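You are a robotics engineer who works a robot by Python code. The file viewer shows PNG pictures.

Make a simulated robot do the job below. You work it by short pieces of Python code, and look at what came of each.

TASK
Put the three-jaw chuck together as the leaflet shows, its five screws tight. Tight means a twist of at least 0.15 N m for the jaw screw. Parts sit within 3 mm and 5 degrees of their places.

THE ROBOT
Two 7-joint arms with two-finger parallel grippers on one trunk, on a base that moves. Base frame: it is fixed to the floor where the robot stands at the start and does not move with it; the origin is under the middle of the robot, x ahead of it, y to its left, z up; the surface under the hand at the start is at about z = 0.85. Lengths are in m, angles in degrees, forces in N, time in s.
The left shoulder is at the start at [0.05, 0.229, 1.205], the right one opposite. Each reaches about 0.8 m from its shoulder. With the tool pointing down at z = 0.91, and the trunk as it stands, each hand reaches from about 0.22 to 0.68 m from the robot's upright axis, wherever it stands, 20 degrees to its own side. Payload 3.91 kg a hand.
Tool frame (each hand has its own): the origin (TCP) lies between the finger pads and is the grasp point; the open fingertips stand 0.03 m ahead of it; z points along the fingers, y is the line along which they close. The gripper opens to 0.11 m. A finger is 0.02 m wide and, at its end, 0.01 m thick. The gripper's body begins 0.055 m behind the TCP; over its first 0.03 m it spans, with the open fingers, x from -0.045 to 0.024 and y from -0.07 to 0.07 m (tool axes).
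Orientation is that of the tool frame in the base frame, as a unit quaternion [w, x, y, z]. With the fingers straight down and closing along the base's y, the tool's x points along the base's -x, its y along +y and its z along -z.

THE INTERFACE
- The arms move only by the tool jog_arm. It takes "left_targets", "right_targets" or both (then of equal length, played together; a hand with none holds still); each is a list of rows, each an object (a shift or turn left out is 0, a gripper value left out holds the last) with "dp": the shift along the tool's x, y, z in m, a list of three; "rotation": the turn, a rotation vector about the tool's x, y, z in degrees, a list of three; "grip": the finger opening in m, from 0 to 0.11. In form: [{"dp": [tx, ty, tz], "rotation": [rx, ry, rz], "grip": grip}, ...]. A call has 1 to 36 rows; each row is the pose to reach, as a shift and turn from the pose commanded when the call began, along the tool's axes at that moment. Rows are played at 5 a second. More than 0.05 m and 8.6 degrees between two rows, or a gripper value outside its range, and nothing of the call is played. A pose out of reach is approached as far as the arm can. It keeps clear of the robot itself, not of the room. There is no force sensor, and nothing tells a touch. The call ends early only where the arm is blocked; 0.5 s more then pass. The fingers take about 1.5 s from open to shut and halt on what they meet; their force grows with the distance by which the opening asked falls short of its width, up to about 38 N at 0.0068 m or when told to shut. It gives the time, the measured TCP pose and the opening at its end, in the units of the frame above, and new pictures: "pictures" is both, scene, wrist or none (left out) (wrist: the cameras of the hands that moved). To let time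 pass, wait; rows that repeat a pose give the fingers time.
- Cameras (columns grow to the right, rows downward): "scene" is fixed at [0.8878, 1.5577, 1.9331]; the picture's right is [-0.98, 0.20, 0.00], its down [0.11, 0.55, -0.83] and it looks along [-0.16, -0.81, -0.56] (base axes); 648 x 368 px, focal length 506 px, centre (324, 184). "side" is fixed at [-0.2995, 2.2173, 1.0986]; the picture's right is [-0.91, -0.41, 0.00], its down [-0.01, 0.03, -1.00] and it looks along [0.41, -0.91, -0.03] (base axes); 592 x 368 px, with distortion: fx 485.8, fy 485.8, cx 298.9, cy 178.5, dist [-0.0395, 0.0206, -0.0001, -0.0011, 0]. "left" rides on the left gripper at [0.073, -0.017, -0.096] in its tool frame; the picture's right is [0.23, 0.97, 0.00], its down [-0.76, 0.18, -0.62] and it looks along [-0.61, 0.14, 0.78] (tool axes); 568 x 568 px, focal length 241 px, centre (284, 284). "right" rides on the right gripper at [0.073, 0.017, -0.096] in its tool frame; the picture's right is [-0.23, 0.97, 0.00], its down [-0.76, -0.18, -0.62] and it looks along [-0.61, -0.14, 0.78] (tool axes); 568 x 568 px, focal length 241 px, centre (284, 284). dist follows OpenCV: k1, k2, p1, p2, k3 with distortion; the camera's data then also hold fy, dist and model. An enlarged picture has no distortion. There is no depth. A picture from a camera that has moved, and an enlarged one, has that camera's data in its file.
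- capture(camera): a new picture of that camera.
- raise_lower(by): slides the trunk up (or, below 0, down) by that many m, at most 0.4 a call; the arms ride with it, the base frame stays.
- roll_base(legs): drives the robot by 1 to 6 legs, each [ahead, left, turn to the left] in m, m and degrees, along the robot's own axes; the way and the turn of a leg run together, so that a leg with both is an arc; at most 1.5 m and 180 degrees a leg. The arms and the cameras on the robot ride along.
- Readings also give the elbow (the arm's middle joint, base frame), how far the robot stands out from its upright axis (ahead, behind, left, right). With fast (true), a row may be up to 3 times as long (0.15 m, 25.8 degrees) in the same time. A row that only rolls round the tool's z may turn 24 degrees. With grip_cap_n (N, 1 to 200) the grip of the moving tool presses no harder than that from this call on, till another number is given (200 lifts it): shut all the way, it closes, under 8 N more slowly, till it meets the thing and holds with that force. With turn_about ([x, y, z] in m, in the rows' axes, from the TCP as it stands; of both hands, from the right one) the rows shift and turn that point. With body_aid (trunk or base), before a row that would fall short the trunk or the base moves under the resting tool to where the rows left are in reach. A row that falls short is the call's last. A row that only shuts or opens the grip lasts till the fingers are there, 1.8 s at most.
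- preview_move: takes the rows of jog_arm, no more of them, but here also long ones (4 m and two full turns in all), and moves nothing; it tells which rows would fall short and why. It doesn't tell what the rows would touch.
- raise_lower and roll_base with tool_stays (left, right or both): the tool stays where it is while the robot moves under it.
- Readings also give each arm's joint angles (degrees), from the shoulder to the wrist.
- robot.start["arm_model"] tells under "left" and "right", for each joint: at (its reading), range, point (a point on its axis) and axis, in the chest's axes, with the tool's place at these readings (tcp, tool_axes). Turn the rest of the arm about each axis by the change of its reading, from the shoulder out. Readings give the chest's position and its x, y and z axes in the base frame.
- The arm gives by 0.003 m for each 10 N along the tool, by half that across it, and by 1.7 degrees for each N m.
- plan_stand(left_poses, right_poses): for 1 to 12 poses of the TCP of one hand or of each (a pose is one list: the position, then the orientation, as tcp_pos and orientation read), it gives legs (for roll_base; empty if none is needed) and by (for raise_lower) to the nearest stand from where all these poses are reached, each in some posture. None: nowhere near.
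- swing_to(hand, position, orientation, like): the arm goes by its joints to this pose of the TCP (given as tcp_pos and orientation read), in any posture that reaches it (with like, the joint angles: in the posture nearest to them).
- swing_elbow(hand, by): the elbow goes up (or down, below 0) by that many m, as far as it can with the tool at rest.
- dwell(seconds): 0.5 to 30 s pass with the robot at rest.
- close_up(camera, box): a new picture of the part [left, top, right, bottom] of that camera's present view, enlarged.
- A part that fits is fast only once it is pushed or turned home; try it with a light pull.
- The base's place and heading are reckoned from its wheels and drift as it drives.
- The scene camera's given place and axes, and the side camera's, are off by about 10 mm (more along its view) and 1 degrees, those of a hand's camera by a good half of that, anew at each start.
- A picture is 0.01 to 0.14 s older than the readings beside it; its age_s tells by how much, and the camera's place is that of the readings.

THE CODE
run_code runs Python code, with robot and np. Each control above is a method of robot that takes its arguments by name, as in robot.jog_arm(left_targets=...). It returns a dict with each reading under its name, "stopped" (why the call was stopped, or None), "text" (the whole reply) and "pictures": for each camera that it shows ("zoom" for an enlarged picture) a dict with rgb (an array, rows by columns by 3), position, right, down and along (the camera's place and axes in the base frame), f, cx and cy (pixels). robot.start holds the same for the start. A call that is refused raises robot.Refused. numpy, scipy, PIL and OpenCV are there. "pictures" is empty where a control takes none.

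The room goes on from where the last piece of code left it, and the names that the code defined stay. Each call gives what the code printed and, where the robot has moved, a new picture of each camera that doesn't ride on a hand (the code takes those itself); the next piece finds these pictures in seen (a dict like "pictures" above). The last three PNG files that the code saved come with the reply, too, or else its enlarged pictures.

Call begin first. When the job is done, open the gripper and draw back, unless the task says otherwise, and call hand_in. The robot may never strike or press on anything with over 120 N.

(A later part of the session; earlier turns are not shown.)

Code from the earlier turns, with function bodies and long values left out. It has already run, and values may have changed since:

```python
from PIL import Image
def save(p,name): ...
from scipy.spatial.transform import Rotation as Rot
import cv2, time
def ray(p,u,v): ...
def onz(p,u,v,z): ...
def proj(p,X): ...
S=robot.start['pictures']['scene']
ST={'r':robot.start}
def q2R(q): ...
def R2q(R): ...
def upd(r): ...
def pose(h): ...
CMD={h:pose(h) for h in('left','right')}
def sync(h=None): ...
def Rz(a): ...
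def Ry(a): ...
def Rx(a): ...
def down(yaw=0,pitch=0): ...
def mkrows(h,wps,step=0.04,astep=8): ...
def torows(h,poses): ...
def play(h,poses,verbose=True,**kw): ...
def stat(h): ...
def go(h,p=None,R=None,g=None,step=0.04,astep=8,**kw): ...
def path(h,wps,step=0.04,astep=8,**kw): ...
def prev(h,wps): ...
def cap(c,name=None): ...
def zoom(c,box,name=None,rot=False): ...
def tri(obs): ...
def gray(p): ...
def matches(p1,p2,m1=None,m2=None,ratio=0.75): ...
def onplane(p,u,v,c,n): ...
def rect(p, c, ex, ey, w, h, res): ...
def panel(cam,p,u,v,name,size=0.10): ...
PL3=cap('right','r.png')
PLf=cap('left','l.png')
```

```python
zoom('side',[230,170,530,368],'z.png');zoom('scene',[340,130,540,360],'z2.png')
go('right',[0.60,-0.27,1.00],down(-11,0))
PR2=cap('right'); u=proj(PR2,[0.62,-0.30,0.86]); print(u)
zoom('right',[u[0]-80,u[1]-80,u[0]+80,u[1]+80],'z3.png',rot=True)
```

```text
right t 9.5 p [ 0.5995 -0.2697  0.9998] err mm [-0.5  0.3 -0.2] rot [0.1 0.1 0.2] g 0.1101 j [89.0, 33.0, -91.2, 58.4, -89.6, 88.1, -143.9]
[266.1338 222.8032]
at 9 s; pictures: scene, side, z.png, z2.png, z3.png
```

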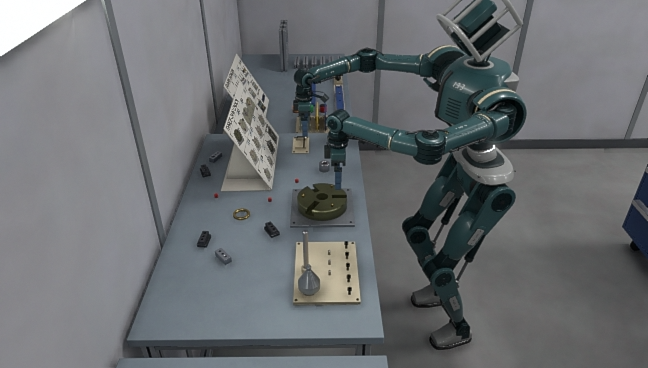

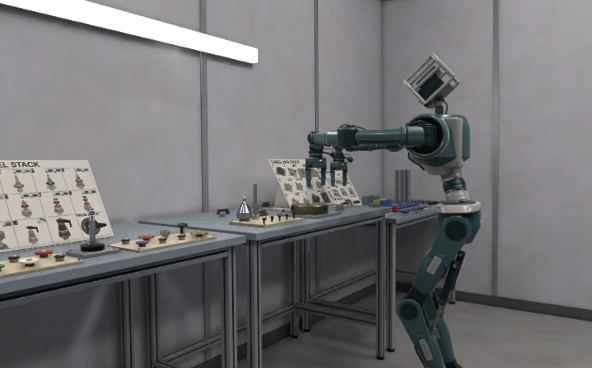

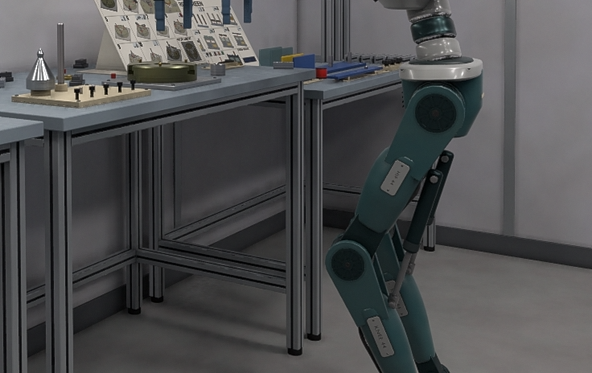

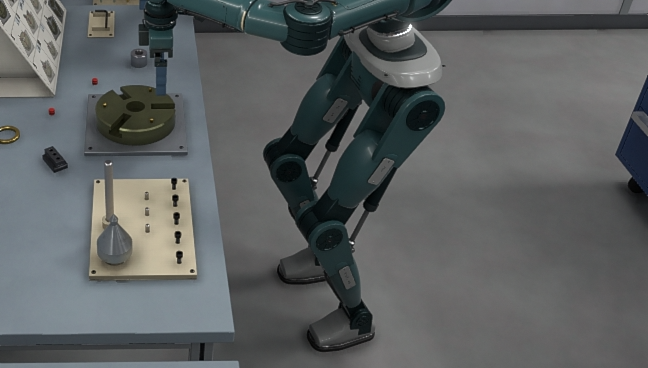

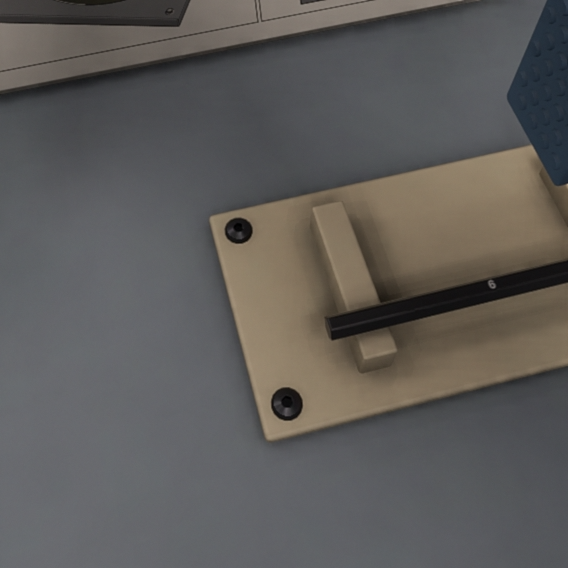

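```python
a=onz(PLf,141,75,0.858);b=onz(PLf,391,143,0.858);c=onz(PLf,253,244,0.89)
print(a,b,np.linalg.norm(a-b),np.degrees(np.arctan2(-(b-a)[0],(b-a)[1])),c)
e1=onz(PLf,195,0,0.85);e2=onz(PLf,568,120,0.85);print(e1,e2,np.degrees(np.arctan2(-(e2-e1)[0],(e2-e1)[1])))
go('right',[0.40,-0.22,1.12],down(0,0))
go('left',[0.40,0.20,1.12],down(0,0))
```

```text
[0.4776 0.0281 0.858 ] [0.5172 0.2464 0.858 ] 0.22183766646610895 -10.294229281726444 [0.6115 0.1171 0.89  ]
[0.4338 0.0778 0.85  ] [0.4937 0.4051 0.85  ] -10.375571391237926
right t 11.1 p [ 0.4007 -0.2205  1.1194] err mm [ 0.7 -0.5 -0.6] rot [-0.  -0.1 -0.3] g 0.1101 j [101.6, 54.5, -84.8, 114.5, -77.7, 100.3, -118.3]
left t 12.8 p [0.4007 0.2026 1.1198] err mm [ 0.7  2.6 -0.2] rot [ 0.1 -0.  -0.1] g 0.1099 j [96.6, 51.0, -78.8, 114.1, -79.4, 103.2, -115.3]
at 13 s; pictures: scene, side
```

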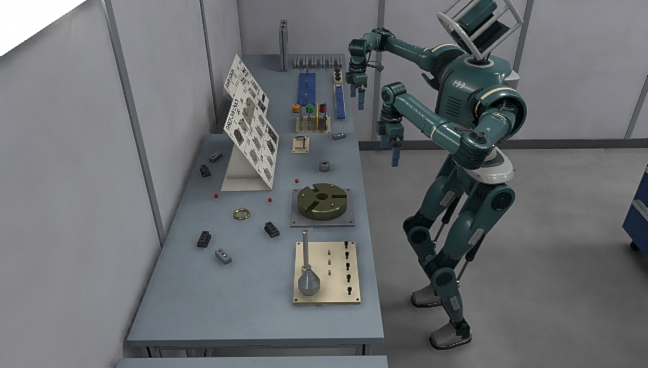

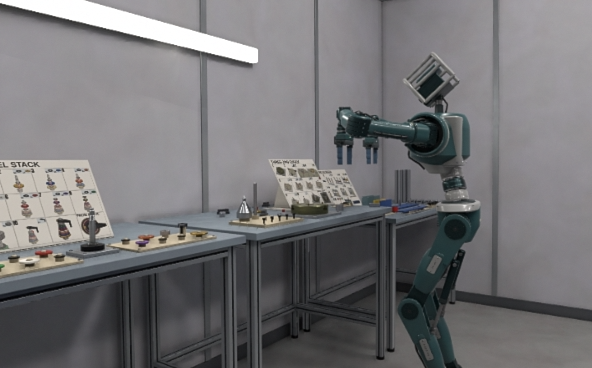

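```python
TF={'o':np.array([0.6115,0.1171,0.0]),'yaw':-10.33}
def TR(): return Rz(TF['yaw'])
def b2t(p): return TR().T@(np.array(p)-TF['o'])
def t2b(p): return TR()@np.array(p)+TF['o']
def pose(h):
    r=ST['r']; return b2t(r[h+'_tcp_pos']),TR().T@q2R(r[h+'_orientation'])
def base():
    x,y,a=ST['r']['robot x, y, heading']; p=b2t([x,y,0]); return np.array([p[0],p[1],a-TF['yaw']])
sync()
for n,(u,v) in dict(chuck=(322,205),leafL=(271,190),leafLb=(221,190),ring=(241,214),plateNear=(360,302),plate2=(294,302),plate3=(356,241),nut=(324,168),keyst=(301,146),j1=(272,231),j2=(204,240),j3=(223,258),j4=(205,172),j5=(215,158),j6=(339,137),tabc=(384,338),tabc2=(128,340),tab3=(358,134),tab4=(205,134),r1=(297,181),r2=(269,200),r3=(216,196)).items():
    print(n,b2t(onz(S,u,v,0.858)))
print(base())
def drive(x,y,a,**kw):
    b=base(); d=Rz(b[2]).T@np.array([x-b[0],y-b[1],0]); legs=[]
    if np.linalg.norm(d)>0.003: legs.append([float(d[0]),float(d[1]),0.])
    if abs(a-b[2])>0.5: legs.append([0.,0.,float(a-b[2])])
    r=upd(robot.roll_base(legs=legs,**kw)); sync(); print(r['stopped'],base()); return r
b=base(); drive(b[0],b[1],0); r=drive(-0.46,0,0); print(r['text'])
```

```text
chuck [-0.0037  0.0229  0.858 ]
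leafL [ 0.1843 -0.0734  0.858 ]
leafLb [ 0.3697 -0.0765  0.858 ]
ring [0.2783 0.0705 0.858 ]
plateNear [-0.1043  0.4811  0.858 ]
plate2 [0.0812 0.478  0.858 ]
plate3 [-0.1112  0.2199  0.858 ]
nut [-0.0149 -0.222   0.858 ]
keyst [ 0.0797 -0.3973  0.858 ]
j1 [0.1644 0.1646 0.858 ]
j2 [0.382  0.2066 0.858 ]
j3 [0.3077 0.2933 0.858 ]
j4 [ 0.4509 -0.2007  0.858 ]
j5 [ 0.4288 -0.3054  0.858 ]
j6 [-0.0847 -0.4731  0.858 ]
tabc [-0.1576  0.6062  0.858 ]
tabc2 [0.5083 0.6014 0.858 ]
tab3 [-0.1697 -0.4989  0.858 ]
tab4 [ 0.5057 -0.5102  0.858 ]
r1 [ 0.0894 -0.1316  0.858 ]
r2 [ 0.1871 -0.0105  0.858 ]
r3 [ 0.3822 -0.0385  0.858 ]
[-0.5779 -0.2235 10.43  ]
None [-0.5794 -0.2282 -0.27  ]
None [-0.4592  0.0033 -0.27  ]
time: 16.7
left_tcp_pos: [0.5927, 0.322, 1.1196]
left_orientation: [0.0, 0.094, 0.996, 0.002]
left_grip_width: 0.1099
left_joint angles: [96.6, 51.0, -78.8, 114.1, -79.4, 103.2, -115.3]
left_elbow: [0.4982, 0.5974, 1.2349]
right_tcp_pos: [0.5111, -0.0942, 1.1189]
right_orientation: [0.0, 0.091, 0.996, 0.001]
right_grip_width: 0.1101
right_joint angles: [101.5, 54.5, -84.7, 114.5, -77.7, 100.4, -118.7]
right_elbow: [0.3072, -0.3085, 1.253]
trunk travel left (down, up): [-0.43, 0.073]
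robot x, y, heading: [0.1603, 0.2027, -10.6]
stands out: [0.446, 0.295, 0.521, 0.533]
chest position: [0.159, 0.1986, 1.2095]
chest axes: [[0.9826, -0.1855, 0.0002], [0.1855, 0.9826, 0.0005], [-0.0002, -0.0004, 1.0]]
at 17 s; pictures: scene, side
```

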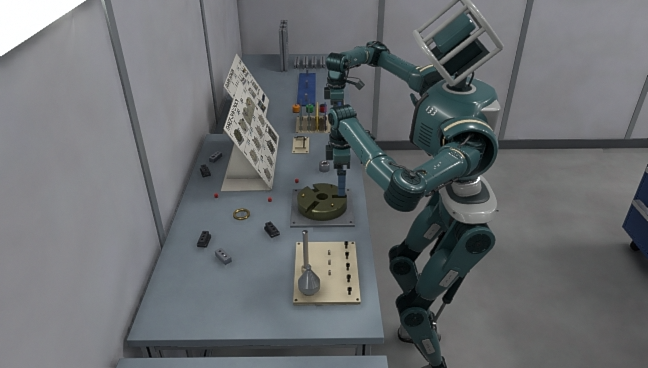

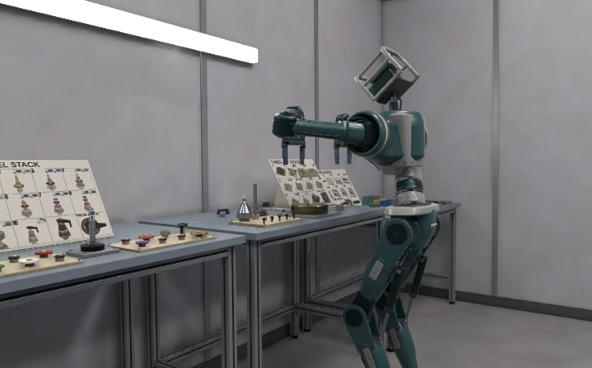

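```python
HE={'left':(np.zeros(3),np.eye(3)),'right':(np.zeros(3),np.eye(3))}   # correction in the camera frame
def conv(p,c):
    q=dict(p); q['cam']=c
    Rn=np.array([p['right'],p['down'],p['along']],float).T
    U,_,Vt=np.linalg.svd(Rn); Rn=U@Vt
    q['pn']=b2t(p['position']); q['Rn']=TR().T@Rn
    q['rgb']=np.asarray(p['rgb']).astype(np.uint8)
    if c in HE:
        q['tcp']=pose(c); q['cmd']=CMD[c]; q['g']=ST['r'][c+'_grip_width']
    return app(q)
def setpose(q,p,R):
    q['position']=p; q['right'],q['down'],q['along']=R.T; return q
def app(q):
    t,R=HE.get(q['cam'],(np.zeros(3),np.eye(3)))
    return setpose(q,q['pn']+q['Rn']@t,q['Rn']@R)
def cap(c,name=None):
    p=conv(robot.capture(camera=c)['pictures'][c],c)
    if name: save(p,name)
    return p
def zoom(c,box,name=None,rot=False):
    p=conv(robot.close_up(camera=c,box=[int(b) for b in box])['pictures']['zoom'],c)
    if name: Image.fromarray(p['rgb'][::-1,::-1] if rot else p['rgb']).save(name)
    return p
def look(c,X,size,name=None,full=None):
    p=full or cap(c); u=proj(p,X); d=(np.array(X)-p['position'])@p['along']
    H,W=p['rgb'].shape[:2]
    s=min(max(p['f']*size/2/d,20),H/2); u=np.clip(u,[s,s],[W-s,H-s])
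    return zoom(c,[u[0]-s,u[1]-s,u[0]+s,u[1]+s],name)
go('right',[-0.08,-0.35,1.12],down(0))
go('left',[-0.02,0.0,1.0],down(0))
f=cap('left','l.png'); z=look('left',[0,0,0.88],0.26,'z.png',f); print({k:v for k,v in z.items() if k!='rgb'}); print({k:v for k,v in f.items() if k!='rgb'})
```

```text
right t 18.0 p [-0.0812 -0.3467  1.1204] err mm [-1.2  3.3  0.4] rot [0.2 0.  0. ] g 0.1101 j [100.0, 74.0, -81.9, 114.4, -79.8, 104.7, -138.3]
left t 19.6 p [-0.0232 -0.0016  0.9977] err mm [-3.2 -1.6 -2.3] rot [-0.2 -0.2  0.1] g 0.1099 j [85.2, 15.4, -88.1, 93.4, -94.7, 90.8, -101.8]
{'position': array([-0.0952, -0.0189,  1.0931]), 'right': array([-0.2281,  0.9736, -0.0041]), 'down': array([0.7587, 0.1804, 0.626 ]), 'along': array([ 0.6102,  0.1397, -0.7798]), 'f': 495.6, 'cx': 290.2, 'cy': 411.6, 'age_s': 0.028, 'cam': 'left', 'pn': array([-0.0952, -0.0189,  1.0931]), 'Rn': array([[-0.2281,  0.7587,  0.6102],
       [ 0.9736,  0.1804,  0.1397],
       [-0.0041,  0.626 , -0.7798]]), 'tcp': (array([-0.0232, -0.0016,  0.9977]), array([[-1.    , -0.002 ,  0.0043],
       [-0.0021,  1.    , -0.0036],
       [-0.0043, -0.0036, -1.    ]])), 'cmd': (array([-0.02,  0.  ,  1.  ]), array([[-1.,  0., -0.],
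       [-0.,  1.,  0.],
       [-0., -0., -1.]])), 'g': 0.1099}
{'position': array([-0.0952, -0.0189,  1.0931]), 'right': array([-0.2281,  0.9736, -0.0041]), 'down': array([0.7587, 0.1804, 0.626 ]), 'along': array([ 0.6102,  0.1397, -0.7798]), 'f': 240.8, 'cx': 284.0, 'cy': 284.0, 'age_s': 0.028, 'cam': 'left', 'pn': array([-0.0952, -0.0189,  1.0931]), 'Rn': array([[-0.2281,  0.7587,  0.6102],
       [ 0.9736,  0.1804,  0.1397],
       [-0.0041,  0.626 , -0.7798]]), 'tcp': (array([-0.0232, -0.0016,  0.9977]), array([[-1.    , -0.002 ,  0.0043],
       [-0.0021,  1.    , -0.0036],
       [-0.0043, -0.0036, -1.    ]])), 'cmd': (array([-0.02,  0.  ,  1.  ]), array([[-1.,  0., -0.],
       [-0.,  1.,  0.],
       [-0., -0., -1.]])), 'g': 0.1099}
at 20 s; pictures: scene, side, l.png, z.png
```

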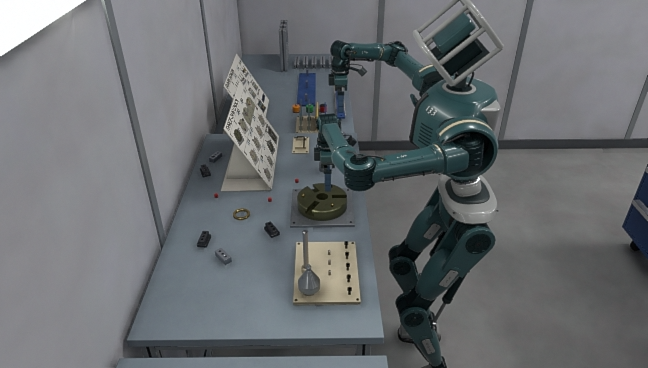

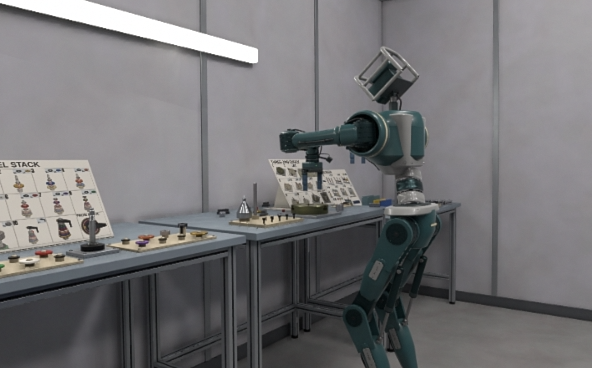

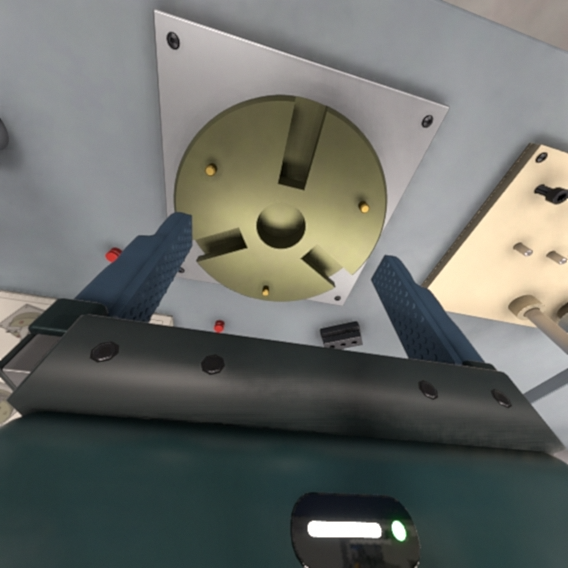

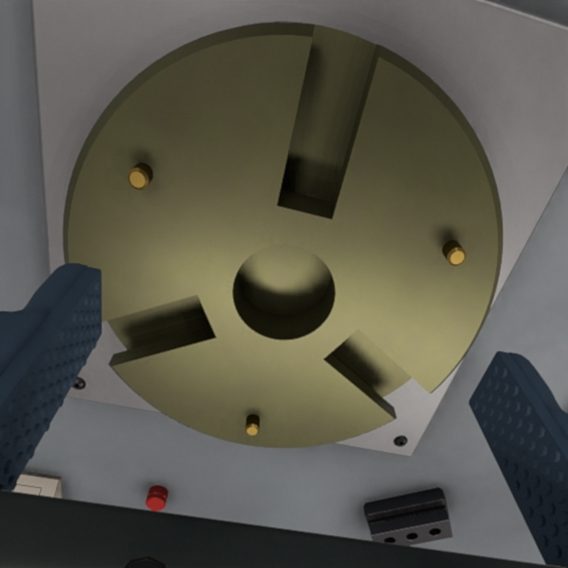

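```python
CAL={'left':[f],'right':[]}
def caltour(h,lst):
    for (x,y,z,yaw,pit) in lst:
        R=down(yaw,pit); p=np.array([x,y,z])
        t=robot.preview_move(**{h+'_targets':torows(h,[(p,R,None)])})['text']
        if 'every row' not in t: print('skip',x,y,z,yaw,pit,t); continue
        r=go(h,p,R)
        if r['stopped']: break
        CAL[h].append(cap(h))
caltour('left',[(0.03,0.0,0.97,0,0),(0.02,0.02,1.03,0,0),(0.0,-0.01,0.98,-40,0),(0.0,0.0,0.97,0,20),(0.02,0.0,1.0,0,-20),(0.0,0.02,0.98,45,0),(0.0,0.02,0.97,90,0),(0.0,0.0,1.0,90,15),(-0.02,0.02,0.98,135,0),(-0.02,0,0.98,180,0),(0.0,0.03,1.01,60,-15)])
def sheet(ims,name,cols=4,s=380):
    rows=(len(ims)+cols-1)//cols; o=np.zeros((rows*s,cols*s,3),np.uint8)
    for i,a in enumerate(ims):
        a=a['rgb'] if isinstance(a,dict) else a
        k=s/max(a.shape[:2]); b=cv2.resize(a,(int(a.shape[1]*k),int(a.shape[0]*k)),interpolation=cv2.INTER_AREA if k<1 else cv2.INTER_CUBIC)
        o[(i//cols)*s:(i//cols)*s+b.shape[0],(i%cols)*s:(i%cols)*s+b.shape[1]]=b
    Image.fromarray(o).save(name)
sheet(CAL['left'],'s.png')
for q in CAL['left']:
    p,R=q['tcp']; print(R.T@(q['pn']-p)*1000,np.degrees(Rot.from_matrix(R.T@q['Rn']).as_rotvec()))
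```

```text
left t 20.5 p [ 0.0271 -0.0029  0.9703] err mm [-2.9 -2.9  0.3] rot [-0.1  0.2  0. ] g 0.1099 j [83.1, 11.8, -89.5, 79.6, -96.3, 87.8, -111.7]
left t 21.4 p [0.0172 0.0178 1.0309] err mm [-2.8 -2.2  0.9] rot [-0.2 -0.   0. ] g 0.1099 j [88.4, 16.6, -85.8, 86.3, -91.8, 93.4, -109.9]
left t 22.8 p [-0.0025 -0.0104  0.9802] err mm [-2.5 -0.4  0.2] rot [ 0.   0.1 -0.3] g 0.1099 j [84.3, 12.5, -89.8, 86.5, -95.3, 88.6, -146.0]
left t 24.4 p [-0.0022  0.0001  0.9704] err mm [-2.2  0.1  0.4] rot [-0.1  0.2  0.2] g 0.1099 j [82.8, 17.1, -93.1, 102.1, -117.7, 85.1, -92.6]
left t 25.8 p [ 0.0185 -0.0015  1.0007] err mm [-1.5 -1.5  0.7] rot [-0.2  0.5 -0. ] g 0.1099 j [82.7, 6.1, -83.3, 62.6, -81.8, 102.7, -121.5]
left t 27.6 p [-0.0022  0.0203  0.9805] err mm [-2.2  0.3  0.5] rot [-0.1 -0.3  0.2] g 0.1099 j [82.8, 18.0, -87.7, 90.9, -97.1, 90.0, -61.7]
left t 29.4 p [-0.0007  0.0194  0.9707] err mm [-0.7 -0.6  0.7] rot [-0.2 -0.3  0.2] g 0.1099 j [81.3, 17.8, -87.6, 90.6, -98.4, 89.5, -16.9]
left t 30.3 p [-0.001  -0.0008  1.0016] err mm [-1.  -0.8  1.6] rot [-0.1 -0.1  0.3] g 0.1099 j [89.3, 5.3, -93.6, 80.0, -93.9, 100.8, -15.0]
left t 31.9 p [-0.0199  0.0188  0.9803] err mm [ 0.1 -1.2  0.3] rot [-0.1  0.1  0. ] g 0.1099 j [83.3, 18.8, -88.7, 95.1, -96.3, 89.6, 31.7]
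left t 33.4 p [-0.0199 -0.0011  0.9807] err mm [ 0.1 -1.1  0.7] rot [-0.2  0.1  0. ] g 0.1099 j [81.0, 15.4, -86.1, 92.8, -98.5, 91.7, 77.4]
left t 37.1 p [-0.0017  0.0307  1.0105] err mm [-1.7  0.7  0.5] rot [ 0.   0.1 -0.2] g 0.1099 j [80.7, 24.4, -80.1, 90.5, -86.2, 87.2, -54.6]
[ 71.5877 -17.484  -95.6488] [-32.5208 -25.801   73.832 ]
[ 73.3923 -16.6807 -94.3826] [-32.5222 -26.0034  73.802 ]
[ 73.0252 -16.1345 -96.0628] [-32.5002 -25.7836  73.7208]
[ 73.1562 -17.2062 -96.2533] [-32.4568 -25.8086  73.82  ]
[ 72.4007 -17.8533 -94.8773] [-32.5523 -25.8779  73.7993]
[ 73.7928 -16.2058 -96.1065] [-32.5792 -25.8745  73.6222]
[ 73.0819 -16.6126 -95.6094] [-32.4771 -25.7992  73.7515]
[ 73.6732 -15.9849 -94.7445] [-32.3772 -25.725   73.6588]
[ 73.1797 -16.6096 -95.3561] [-32.5278 -25.8239  73.8621]
[ 71.0652 -16.3878 -94.8046] [-32.357 -25.771  73.721]
[ 69.9262 -17.7632 -94.589 ] [-32.4348 -25.7855  73.6377]
[ 73.3192 -16.9051 -95.0715] [-32.3923 -25.8395  73.7429]
at 37 s; pictures: scene, side, s.png
```

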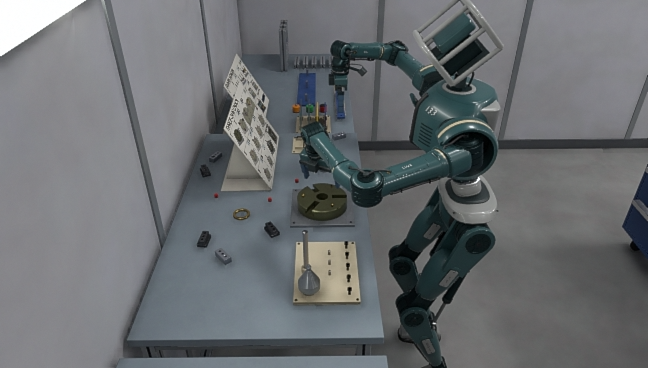

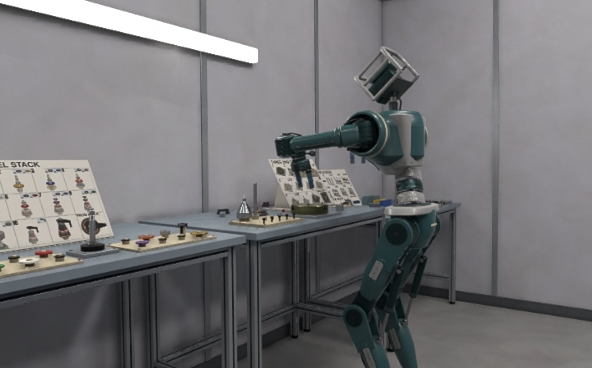

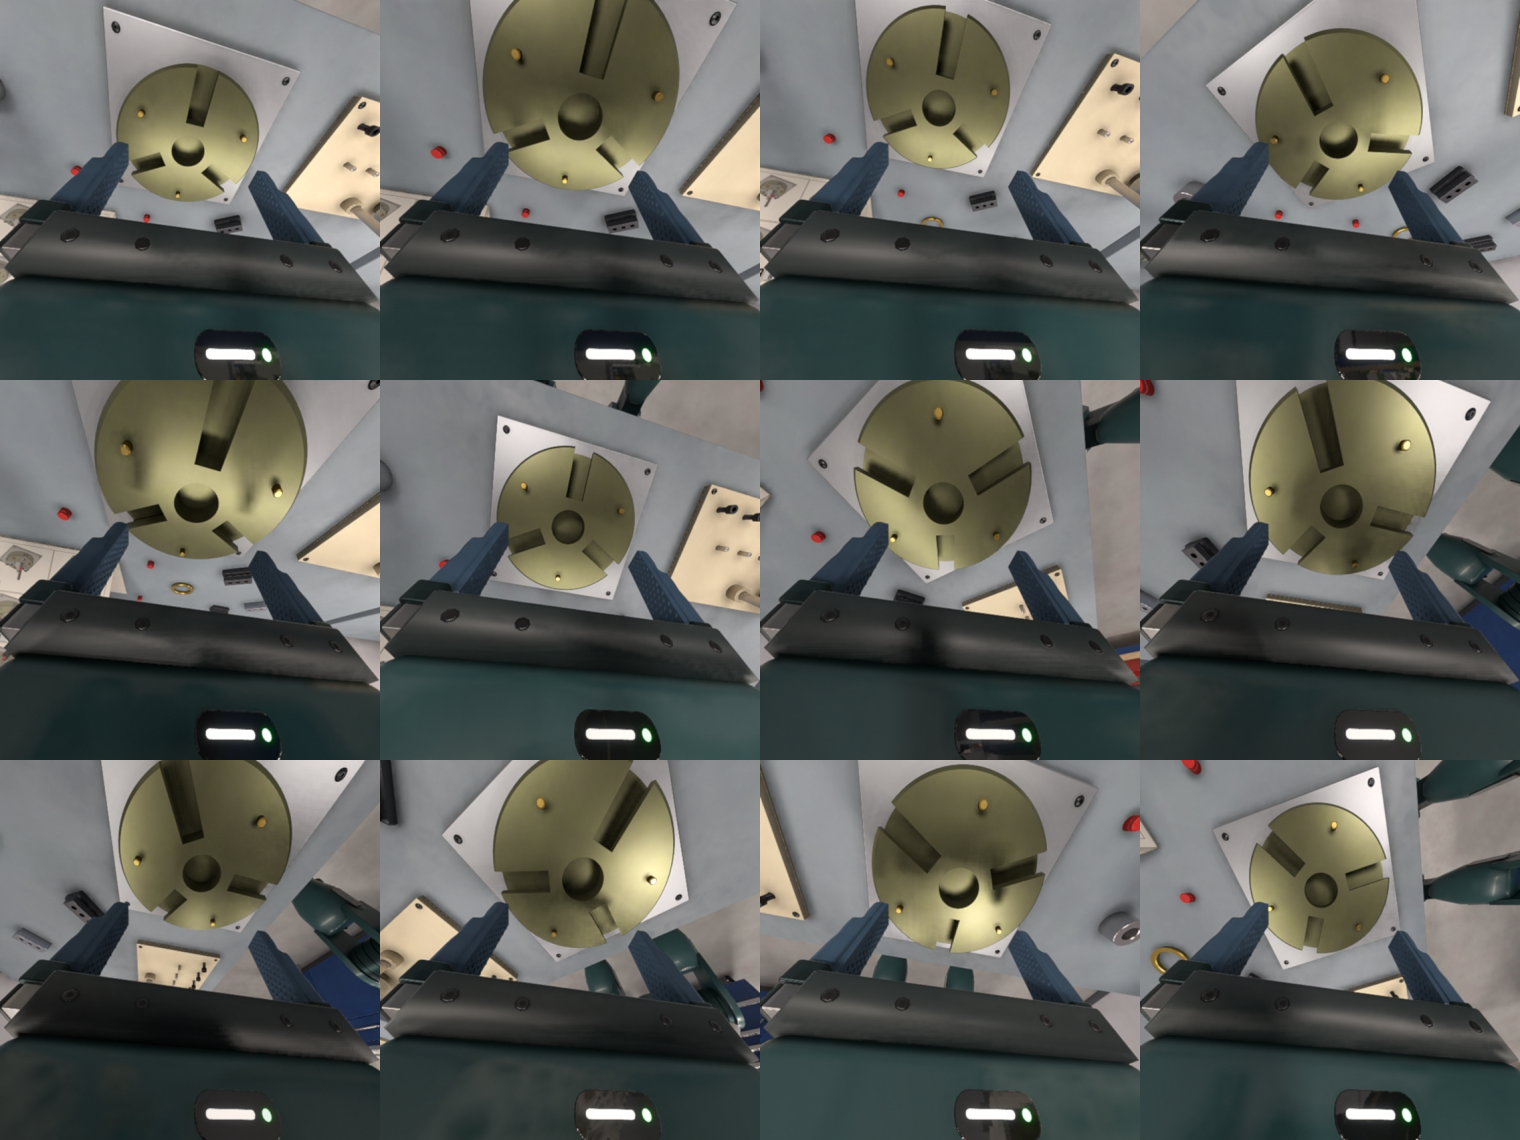

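```python
path('left',[([0,0.03,1.12],None),([-0.08,0.32,1.14],down(0))])
go('right',[-0.02,0,1.12],down(0))
caltour('right',[(-0.02,0,1.0,0,0),(0.03,0.0,0.97,0,0),(0.02,-0.02,1.03,0,0),(0.0,0.01,0.98,40,0),(0.0,0.0,0.97,0,20),(0.02,0.0,1.0,0,-20),(0.0,-0.02,0.98,-45,0),(0.0,-0.02,0.97,-90,0),(0.0,0.0,1.0,-90,15),(-0.02,-0.02,0.98,-135,0),(-0.02,0,0.98,-180,0),(0.0,-0.03,1.01,-60,-15)])
sheet(CAL['right'],'s.png')
```

```text
left t 39.9 p [-0.0811  0.3223  1.1392] err mm [-1.1  2.3 -0.8] rot [-0.1 -0.4  0.1] g 0.1099 j [94.9, 71.8, -72.7, 116.0, -78.7, 108.6, -133.2]
right t 42.2 p [-0.0183  0.0023  1.1203] err mm [1.7 2.3 0.3] rot [-0.   0.2 -0.1] g 0.1101 j [100.7, 12.7, -85.7, 88.0, -79.7, 97.0, -103.8]
right t 43.3 p [-0.0203 -0.0006  0.9996] err mm [-0.3 -0.6 -0.4] rot [-0.   0.1 -0.1] g 0.1101 j [91.1, 13.8, -95.3, 91.6, -89.1, 84.9, -102.5]
right t 44.2 p [0.032  0.0016 0.9708] err mm [2.  1.6 0.8] rot [-0.   0.1 -0.1] g 0.1101 j [87.9, 9.6, -96.5, 77.0, -90.4, 82.9, -112.8]
right t 45.0 p [ 0.0218 -0.0209  1.0303] err mm [ 1.8 -0.9  0.3] rot [ 0.1 -0.2 -0.1] g 0.1101 j [93.4, 14.9, -93.0, 84.0, -86.6, 88.0, -111.2]
right t 46.4 p [0.0011 0.0109 0.9808] err mm [1.1 0.9 0.8] rot [0.1 0.2 0.1] g 0.1101 j [88.5, 10.5, -95.5, 84.4, -90.8, 84.1, -146.5]
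right t 48.0 p [-0.0007  0.001   0.9698] err mm [-0.7  1.  -0.2] rot [ 0.3  0.  -0.1] g 0.1101 j [88.4, 14.7, -99.7, 100.4, -113.7, 79.3, -90.3]
right t 49.5 p [0.0208 0.0004 0.9988] err mm [ 0.8  0.4 -1.2] rot [ 0.1  0.1 -0.1] g 0.1101 j [85.8, 4.3, -89.5, 60.2, -77.0, 99.2, -123.3]
right t 51.3 p [-0.0004 -0.0185  0.9803] err mm [-0.4  1.5  0.3] rot [-0.2 -0.3 -0.2] g 0.1101 j [88.1, 15.8, -95.1, 88.9, -92.0, 84.4, -61.7]
right t 52.9 p [ 0.002  -0.0193  0.9702] err mm [2.  0.7 0.2] rot [-0.3 -0.  -0.1] g 0.1101 j [87.1, 15.4, -95.8, 88.1, -92.6, 83.5, -17.2]
right t 53.7 p [0.0004 0.0018 1.0004] err mm [0.4 1.8 0.4] rot [-0.2 -0.2 -0.1] g 0.1101 j [92.4, 2.9, -98.6, 77.9, -90.0, 96.8, -15.6]
right t 55.4 p [-0.0186 -0.0193  0.9802] err mm [1.4 0.7 0.2] rot [0.3 0.  0. ] g 0.1101 j [87.6, 17.3, -94.9, 93.7, -92.5, 84.4, 31.3]
right t 57.0 p [-0.0181  0.0015  0.9808] err mm [1.9 1.5 0.8] rot [0.1 0.1 0. ] g 0.1101 j [86.9, 13.5, -94.6, 90.6, -93.0, 84.6, 77.0]
right t 60.5 p [ 0.0001 -0.0278  1.0091] err mm [ 0.1  2.2 -0.9] rot [-0.  -0.1  0.1] g 0.1101 j [84.1, 22.9, -86.4, 88.7, -83.2, 82.6, -55.5]
at 61 s; pictures: scene, side, s.png
```

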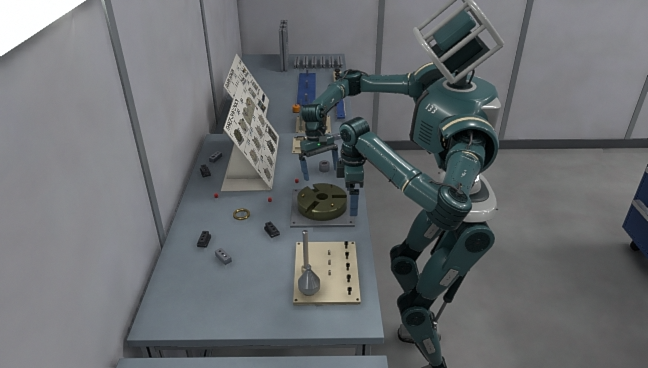

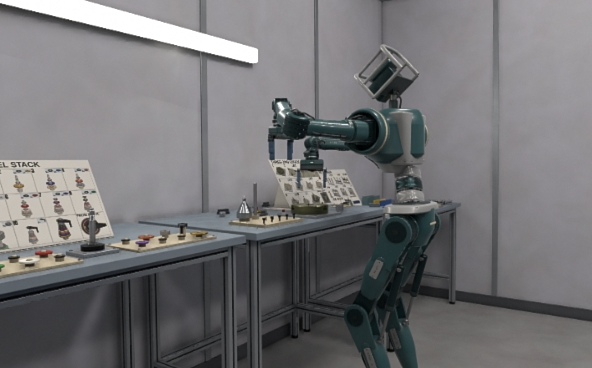

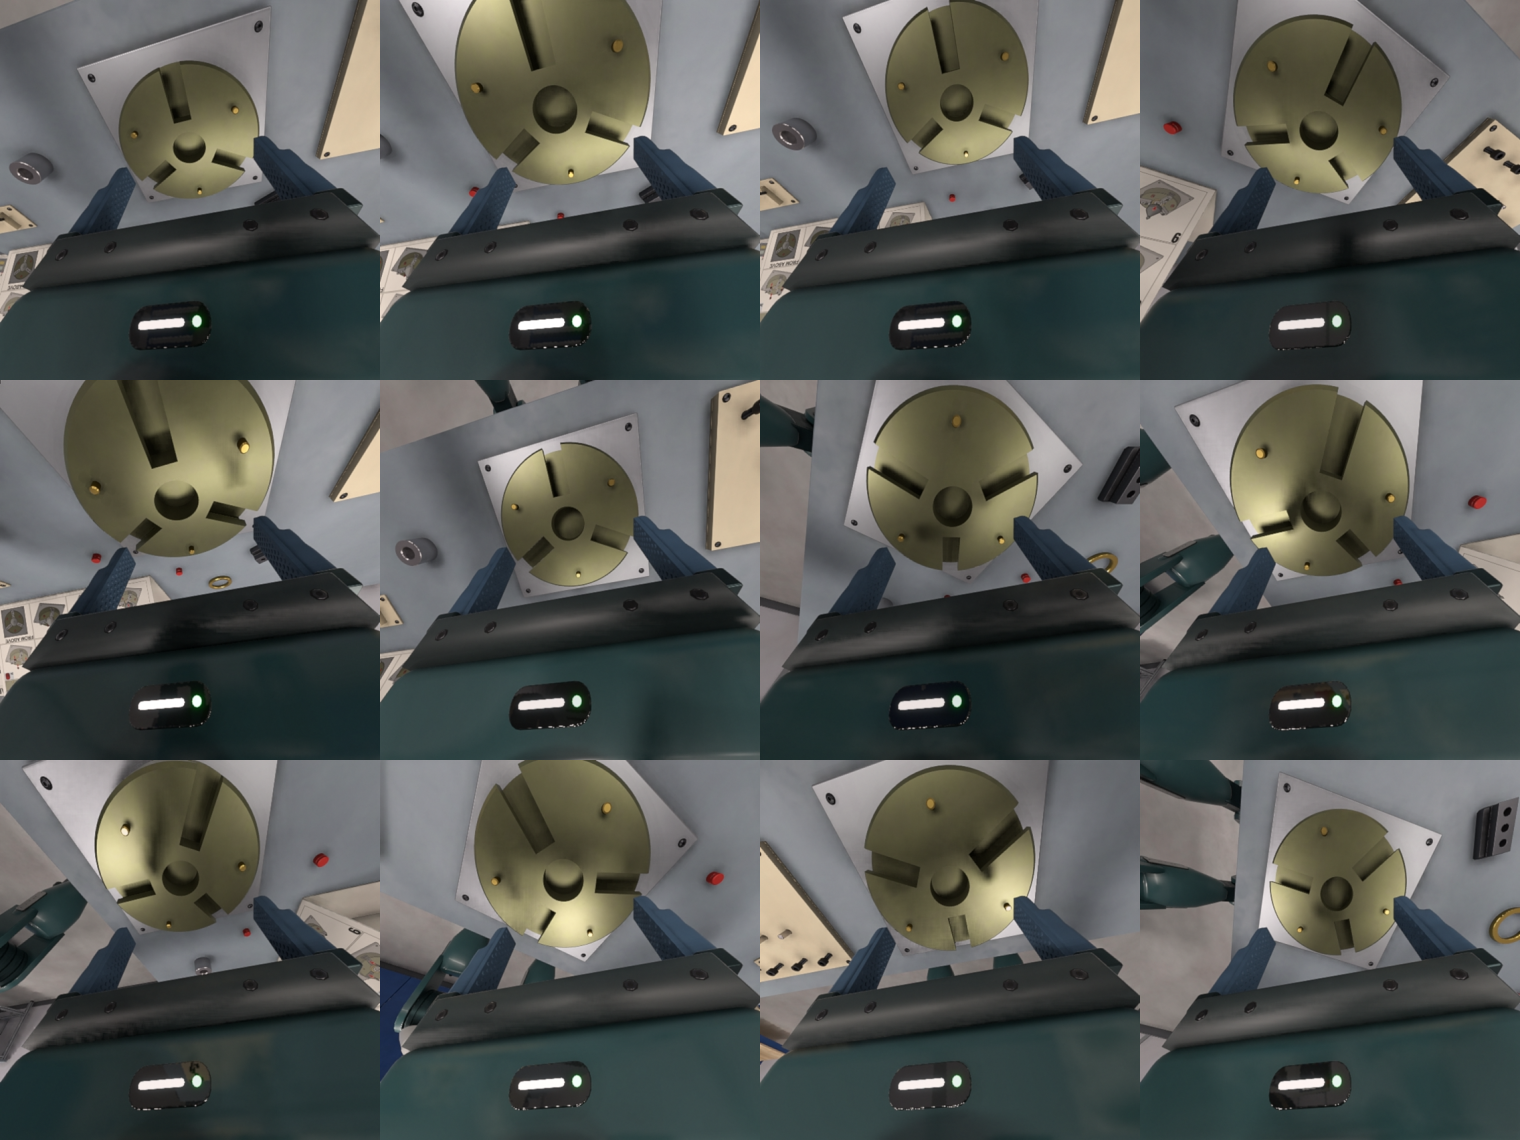

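```python
from scipy.optimize import least_squares
from scipy import ndimage as ndi
def projN(p,X):
    d=np.asarray(X)-p['position']; z=d@p['along']
    return np.stack([p['cx']+p['f']*(d@p['right'])/z,p['cy']+p['f']*(d@p['down'])/z],-1)
# gripper masks (open hand)
def gmask(c):
    m=np.ones((568,568),np.uint8)
    pts={'left':[(0,330),(55,296),(75,296),(135,232),(152,230),(170,208),(196,210),(197,250),(158,318),(410,352),(368,280),(384,251),(404,254),(418,278),(432,286),(482,358),(568,380),(568,568),(0,568)],
         'right':[(0,440),(82,348),(100,342),(140,280),(158,272),(174,247),(194,246),(207,274),(182,335),(415,296),(375,238),(376,202),(400,199),(420,218),(438,220),(502,278),(545,290),(568,340),(568,568),(0,568)]}[c]
    cv2.fillPoly(m,[np.array(pts,np.int32)],0); return m
GM={c:gmask(c) for c in('left','right')}
pins0=[np.array([0.067*np.cos(np.radians(a)),0.067*np.sin(np.radians(a)),0.90]) for a in(0,120,240)]
scr0=[np.array([sx*0.098,sy*0.098,0.861]) for sx in(-1,1) for sy in(-1,1)]
def blob(q,X,kind,rad=16):
    u=proj(q,X); 
    if not(8<u[0]<560 and 8<u[1]<560) or not GM[q['cam']][int(u[1]),int(u[0])]: return None
    im=q['rgb'].astype(float)
    if kind=='pin': sc=(im[...,0]-im[...,1])>14
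    else: sc=im.mean(2)<75
    sc=ndi.binary_fill_holes(ndi.binary_closing(sc&(GM[q['cam']]>0)))
    lab,n=ndi.label(sc); best=None
    for i,s in enumerate(ndi.find_objects(lab)):
        ys,xs=np.nonzero(lab[s]==i+1)
        if not 8<len(xs)<500: continue
        c=np.array([xs.mean()+s[1].start+.5,ys.mean()+s[0].start+.5]); d=np.linalg.norm(c-u)
        if d<rad and(best is None or d<best[0]): best=(d,c)
    return None if best is None else best[1]
P0=np.array(pins0+scr0); OBS=[]
for c in CAL:
    for q in CAL[c]:
        for k,X in enumerate(P0):
            b=blob(q,X,'pin' if k<3 else 's',22)
            if b is not None: OBS.append((q,k,b))
print(len(OBS))
def setHE(x):
    for i,c in enumerate(('left','right')): HE[c]=(x[6*i:6*i+3].copy(),Rot.from_rotvec(x[6*i+3:6*i+6]).as_matrix())
    for c in CAL:
        for q in CAL[c]: app(q)
def res(x):
    setHE(x); P=x[12:].reshape(-1,3)
    return np.concatenate([proj(q,P[k])-b for q,k,b in OBS])
s=least_squares(res,np.r_[np.zeros(12),P0.ravel()],loss='soft_l1',f_scale=0.7); r=res(s.x); XH=s.x[:12].copy()
print(s.x[:12].reshape(4,3)*1000); print(s.x[12:].reshape(-1,3)); print(np.median(abs(r)),r.std())
```

```text
124
[[-3.7147  1.7633  3.103 ]
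 [ 4.9313  5.4267  2.8477]
 [-0.8278  4.4087  2.1858]
 [ 4.3682  7.7202  6.8521]]
[[ 0.0628 -0.0033  0.9109]
 [-0.0377  0.0553  0.9107]
 [-0.038  -0.0615  0.9099]
 [-0.1008 -0.0995  0.8635]
 [-0.0997  0.0928  0.8646]
 [ 0.0909 -0.0993  0.865 ]
 [ 0.0918  0.0921  0.8653]]
0.5440796771342633 1.063010848415293
at 61 s; pictures: none, as the robot has not moved
```

```python
def line(a,b,n=10,m=0.08):
    a=np.array(a,float);b=np.array(b,float); t=np.linspace(m,1-m,n)[:,None]; d=(b-a)/np.linalg.norm(b-a)
    return np.hstack([a+(b-a)*t,np.tile(d,(n,1))])
def circ(c,r,n=36,a0=0,a1=360):
    a=np.radians(np.linspace(a0,a1,n,endpoint=(a1-a0)<360))
    return np.c_[c[0]+r*np.cos(a),c[1]+r*np.sin(a),np.full(n,c[2]),-np.sin(a),np.cos(a),np.zeros(n)]
def xf(E,p,R): return np.hstack([E[:,:3]@R.T+p,E[:,3:]@R.T])
def getmask(q,uv):
    H,W=q['rgb'].shape[:2]
    ok=(uv[:,0]>3)&(uv[:,0]<W-3)&(uv[:,1]>3)&(uv[:,1]<H-3)
    if q['cam'] in GM and q.get('g',0)>0.105:
        u=((uv-[q['cx'],q['cy']])/q['f']*240.8+284).astype(int).clip(0,567)
        ok&=GM[q['cam']][u[:,1],u[:,0]]>0
    return ok
def findedges(q,E,L,vis=None,thr=3.0,sig=0.7):
    if 'sm' not in q or q.get('sig')!=sig: q['sm']=cv2.GaussianBlur(q['rgb'].astype(np.float32),(0,0),sig); q['sig']=sig
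    uv=projN(q,E[:,:3]); t=projN(q,E[:,:3]+E[:,3:]*1e-4)-uv; t/=np.linalg.norm(t,axis=1)[:,None]+1e-12
    n=np.c_[-t[:,1],t[:,0]]; s=np.arange(-L-1,L+1.01,0.25)
    prof=0
    for o in(-1.5,0,1.5):
        P=uv[:,None]+n[:,None]*s[None,:,None]+t[:,None]*o
        prof=prof+cv2.remap(q['sm'],(P[...,0]-.5).astype(np.float32),(P[...,1]-.5).astype(np.float32),cv2.INTER_CUBIC,borderMode=cv2.BORDER_REPLICATE)/3
    g=np.linalg.norm(prof[:,4:]-prof[:,:-4],axis=2)/np.sqrt(3); s2=s[2:-2]
    pk=np.zeros_like(g,bool); pk[:,1:-1]=(g[:,1:-1]>=g[:,:-2])&(g[:,1:-1]>g[:,2:])
    w=np.where(pk,np.sqrt(g)*np.exp(-.5*(s2/(L*.8))**2)*(g>thr),0); i=w.argmax(1).clip(1,len(s2)-2); k=np.arange(len(E))
    a,b,c=g[k,i-1],g[k,i],g[k,i+1]; off=s2[i]+.25*np.clip(.5*(a-c)/(a-2*b+c-1e-9),-1,1)
    ok=(w[k,i]>0)&getmask(q,uv)
    if vis is not None: ok&=vis
    return uv+n*off[:,None],n,ok
def overlay(q,E,name=None,k=2,vis=None,meas=None,col=(255,0,0)):
    im=cv2.resize(q['rgb'],None,fx=k,fy=k,interpolation=cv2.INTER_CUBIC)
    uv=projN(q,E[:,:3])
    for i,u in enumerate(uv):
        if (vis is None or vis[i]) and abs(u).max()<5000: cv2.circle(im,(int((u[0]*k-.5)*16),int((u[1]*k-.5)*16)),16,col,-1,cv2.LINE_AA,4)
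    if name: Image.fromarray(im).save(name)
    return im
def chuckE(g,cam):
    cx,cy,yaw,zt,Ro,ch,rb,hw,ri,ph,zp=g; Es=[];V=[]
    R=Rz(yaw); c=R.T@(cam-[cx,cy,0])
    Es.append(circ([0,0,zt],rb,30)); V.append(np.ones(30,bool))
    for a in(180,60,-60):
        e=circ([0,0,zt-ch],Ro,24,a+11,a+109); Es.append(e); V.append((e[:,:2]@c[:2])/Ro<Ro-0.003)
        for e in(line([ri,hw,zt],[Ro-.004,hw,zt],10),line([ri,-hw,zt],[Ro-.004,-hw,zt],10),line([ri,-hw,zt],[ri,hw,zt],5,.2)):
            Es.append(xf(e,np.zeros(3),Rz(a))); V.append(np.ones(len(e),bool))
    for a in(0,90,180,270):
        e=xf(line([ph,-ph,zp],[ph,ph,zp],24,.04),np.zeros(3),Rz(a)); Es.append(e)
        t=(zt-zp)/(c[2]-zp); hit=e[:,:2]+(c[:2]-e[:,:2])*t
        V.append((np.linalg.norm(hit,axis=1)>Ro+.004)&((Rz(a).T@c)[0]<ph))
    return xf(np.vstack(Es),np.array([cx,cy,0]),R),np.concatenate(V)
G=np.array([-0.0043,-0.0033,0,0.902,0.088,0.002,0.0185,0.0105,0.033,0.11,0.863])
setHE(XH)
E,V=chuckE(G,z['position']); app(z); overlay(z,E,'o.png',vis=V)
```

```text
at 61 s; pictures: o.png
```

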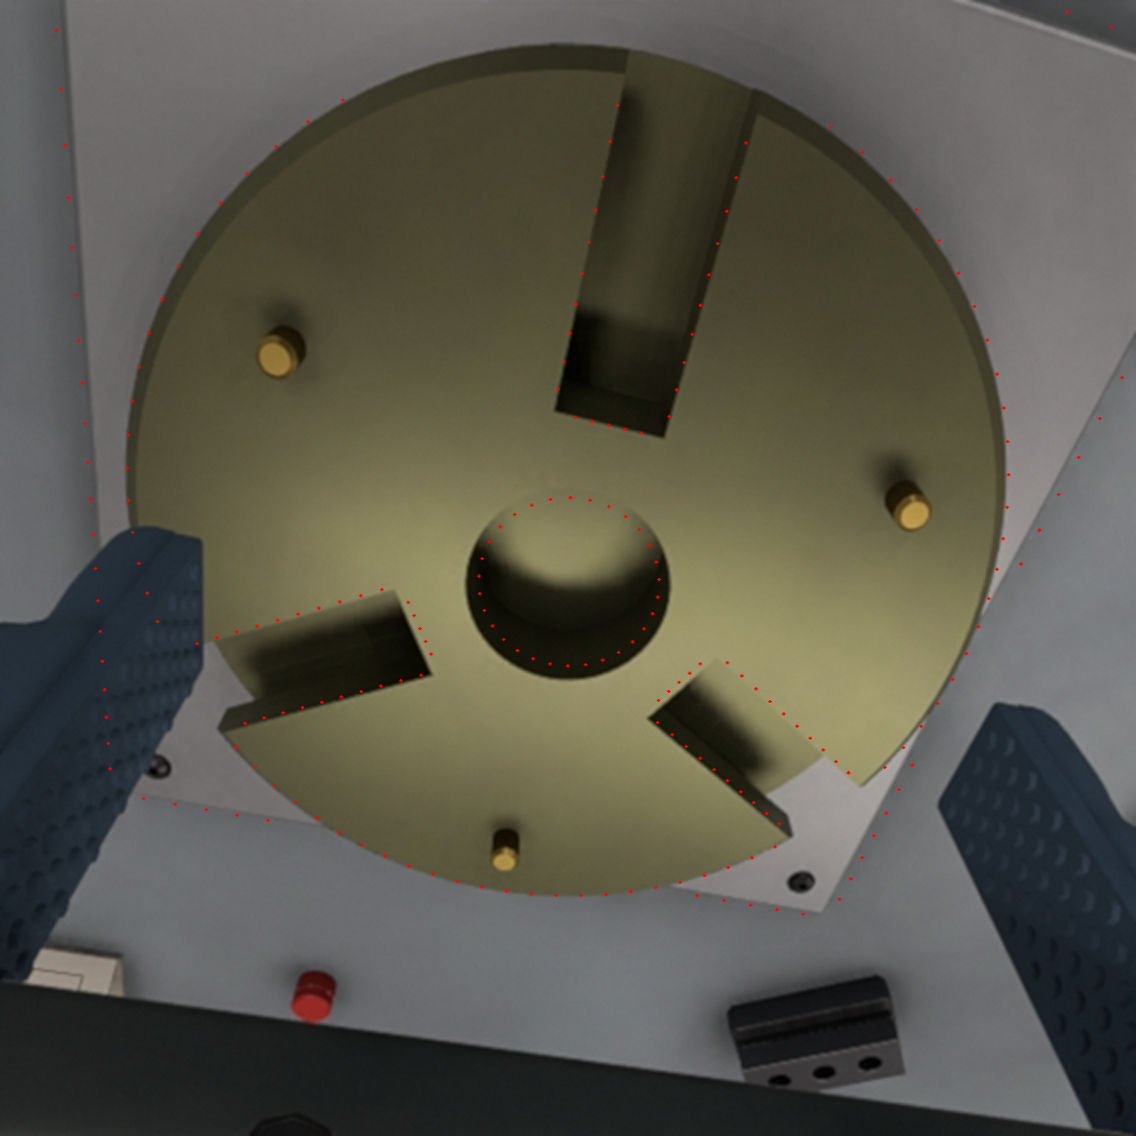

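```python
G=np.array([-0.0043,-0.0033,0,0.9025,0.0875,0.002,0.0205,0.0103,0.0335,0.107,0.863])
ALL=CAL['left']+CAL['right']
x=np.r_[XH,G]
for L in(4,3,2,1.5):
    setHE(x); M=[]
    for q in ALL:
        E,V=chuckE(x[12:],q['position']); M.append(findedges(q,E,L,V))
    def res(x):
        setHE(x); E=chuckE(x[12:],np.array([0,0,1.2]))[0][:,:3]
        return np.concatenate([((projN(q,E)-m)*n).sum(1)[ok] for q,(m,n,ok) in zip(ALL,M)])
    s=least_squares(res,x,loss='cauchy',f_scale=L/5,x_scale='jac',max_nfev=15); x=s.x; r=res(x)
    print(L,len(r),np.median(abs(r)),x[12:])
print(x[:12].reshape(4,3)*1000); XH=x[:12].copy(); G=x[12:].copy()
def pnp(q,G,Ls=(3,2,1.2),model=None):
    q=dict(q); model=model or (lambda cam:chuckE(G,cam))
    for L in Ls:
        E,V=model(q['position']); m,n,ok=findedges(q,E,L*q['f']/240.8 if q['f']<500 else L*2,V)
        p0=q['position'].copy(); R0=np.array([q['right'],q['down'],q['along']]).T
        def f(y):
            setpose(q,p0+y[:3],Rot.from_rotvec(y[3:]).as_matrix()@R0); return ((projN(q,E[:,:3])-m)*n).sum(1)[ok]
        s=least_squares(f,np.zeros(6),loss='cauchy',f_scale=L/5,x_scale='jac'); r=f(s.x)
    return q,np.median(abs(r))
def camR(q): return np.array([q['right'],q['down'],q['along']]).T
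for q in ALL:
    q2,e=pnp(q,G); dR=camR(q2)@camR(q).T; tp=q['tcp'][0]
    print(q['cam'],np.round((q2['position']-q['position'])*1000,2),np.round(np.degrees(Rot.from_matrix(dR).as_rotvec()),2),'at tcp',np.round((q2['position']+dR@(tp-q['position'])-tp)*1000,2),round(e,3))
```

```text
4 4981 0.5166730401483679 [-0.0046 -0.0032 -0.2594  0.9027  0.0878  0.0027  0.0209  0.0104  0.0339
  0.1085  0.8614]
3 4991 0.48411356075773937 [-0.0046 -0.0032 -0.2584  0.9026  0.0878  0.0027  0.0209  0.0105  0.0339
  0.1086  0.8612]
2 4888 0.4528664177400774 [-0.0046 -0.0032 -0.2189  0.9025  0.0878  0.0026  0.0209  0.0105  0.0339
  0.1085  0.8613]
1.5 4728 0.4149861834516261 [-0.0046 -0.0032 -0.1435  0.9025  0.0878  0.0026  0.0209  0.0105  0.0339
  0.1085  0.8613]
[[-3.9087  1.1469  3.0755]
 [ 4.6944  7.1943  1.7436]
 [-1.2164  4.5967  2.6075]
 [ 7.4758  9.5245  6.752 ]]
left [-0.2  -0.35 -0.06] [ 0.19 -0.01 -0.04] at tcp [-0.17 -0.09  0.02] 0.125
left [ 0.61 -0.51 -0.31] [0.21 0.13 0.15] at tcp [ 0.35  0.01 -0.39] 0.121
left [-0.35 -0.14 -1.62] [ 0.12 -0.18  0.01] at tcp [-0.06  0.07 -1.37] 0.133
left [-0.63 -1.03 -1.91] [-0.03 -0.18  0.06] at tcp [-0.31 -1.02 -1.68] 0.091
left [ 0.66  0.16 -0.51] [0.2  0.1  0.02] at tcp [ 0.54  0.43 -0.59] 0.166
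left [-1.22 -0.48 -1.79] [-0.01 -0.25 -0.01] at tcp [-0.72 -0.51 -1.64] 0.15
left [ 1.11  0.06 -0.13] [ 0.01  0.04 -0.12] at tcp [ 1.18 -0.01 -0.15] 0.177
left [0.38 1.69 0.58] [ 0.08  0.17 -0.12] at tcp [0.25 1.87 0.74] 0.104
left [1.03 0.91 0.15] [0.08 0.14 0.1 ] at tcp [0.69 0.98 0.32] 0.091
left [0.62 0.28 0.05] [-0.12  0.14  0.08] at tcp [ 0.35 -0.01  0.12] 0.129
left [-0.18  0.87 -0.29] [-0.26 -0.08 -0.  ] at tcp [-0.06  0.46 -0.29] 0.165
left [ 0.12  0.31 -0.21] [-0.07 -0.09 -0.05] at tcp [ 0.35  0.16 -0.27] 0.113
right [-0.19 -0.26 -0.37] [ 0.04 -0.03  0.04] at tcp [-0.12 -0.13 -0.35] 0.091
right [ 0.17 -0.05  0.69] [ 0.02  0.05 -0.14] at tcp [ 0.06 -0.17  0.63] 0.105
right [ 0.35 -1.79  1.82] [0.07 0.   0.13] at tcp [ 0.38 -1.52  1.79] 0.113
right [-0.31  0.82 -0.14] [0.02 0.07 0.03] at tcp [-0.44  0.89 -0.19] 0.135
right [-1.73 -0.36  0.24] [ 0.19 -0.05  0.08] at tcp [-1.64 -0.01  0.27] 0.134
right [-1.16  0.08 -0.81] [-0.08 -0.17 -0.02] at tcp [-0.83 -0.09 -0.7 ] 0.116
right [-1.21  0.06  0.41] [-0.03 -0.08 -0.04] at tcp [-1.12 -0.01  0.49] 0.093
right [0.34 0.62 1.96] [-0.09 -0.09 -0.1 ] at tcp [0.38 0.49 2.05] 0.169
right [-0.74  0.72  0.89] [-0.09 -0.26 -0.03] at tcp [-0.45  0.61  0.97] 0.122
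right [-0.85  0.22 -0.31] [-0.07 -0.11  0.03] at tcp [-0.64  0.07 -0.38] 0.155
right [-0.96 -0.47  0.58] [-0.21 -0.21  0.08] at tcp [-0.62 -0.91  0.28] 0.121
right [-0.19  0.31 -0.41] [-0.05 -0.11  0.02] at tcp [ 0.04  0.22 -0.36] 0.094
at 61 s; pictures: none, as the robot has not moved
```

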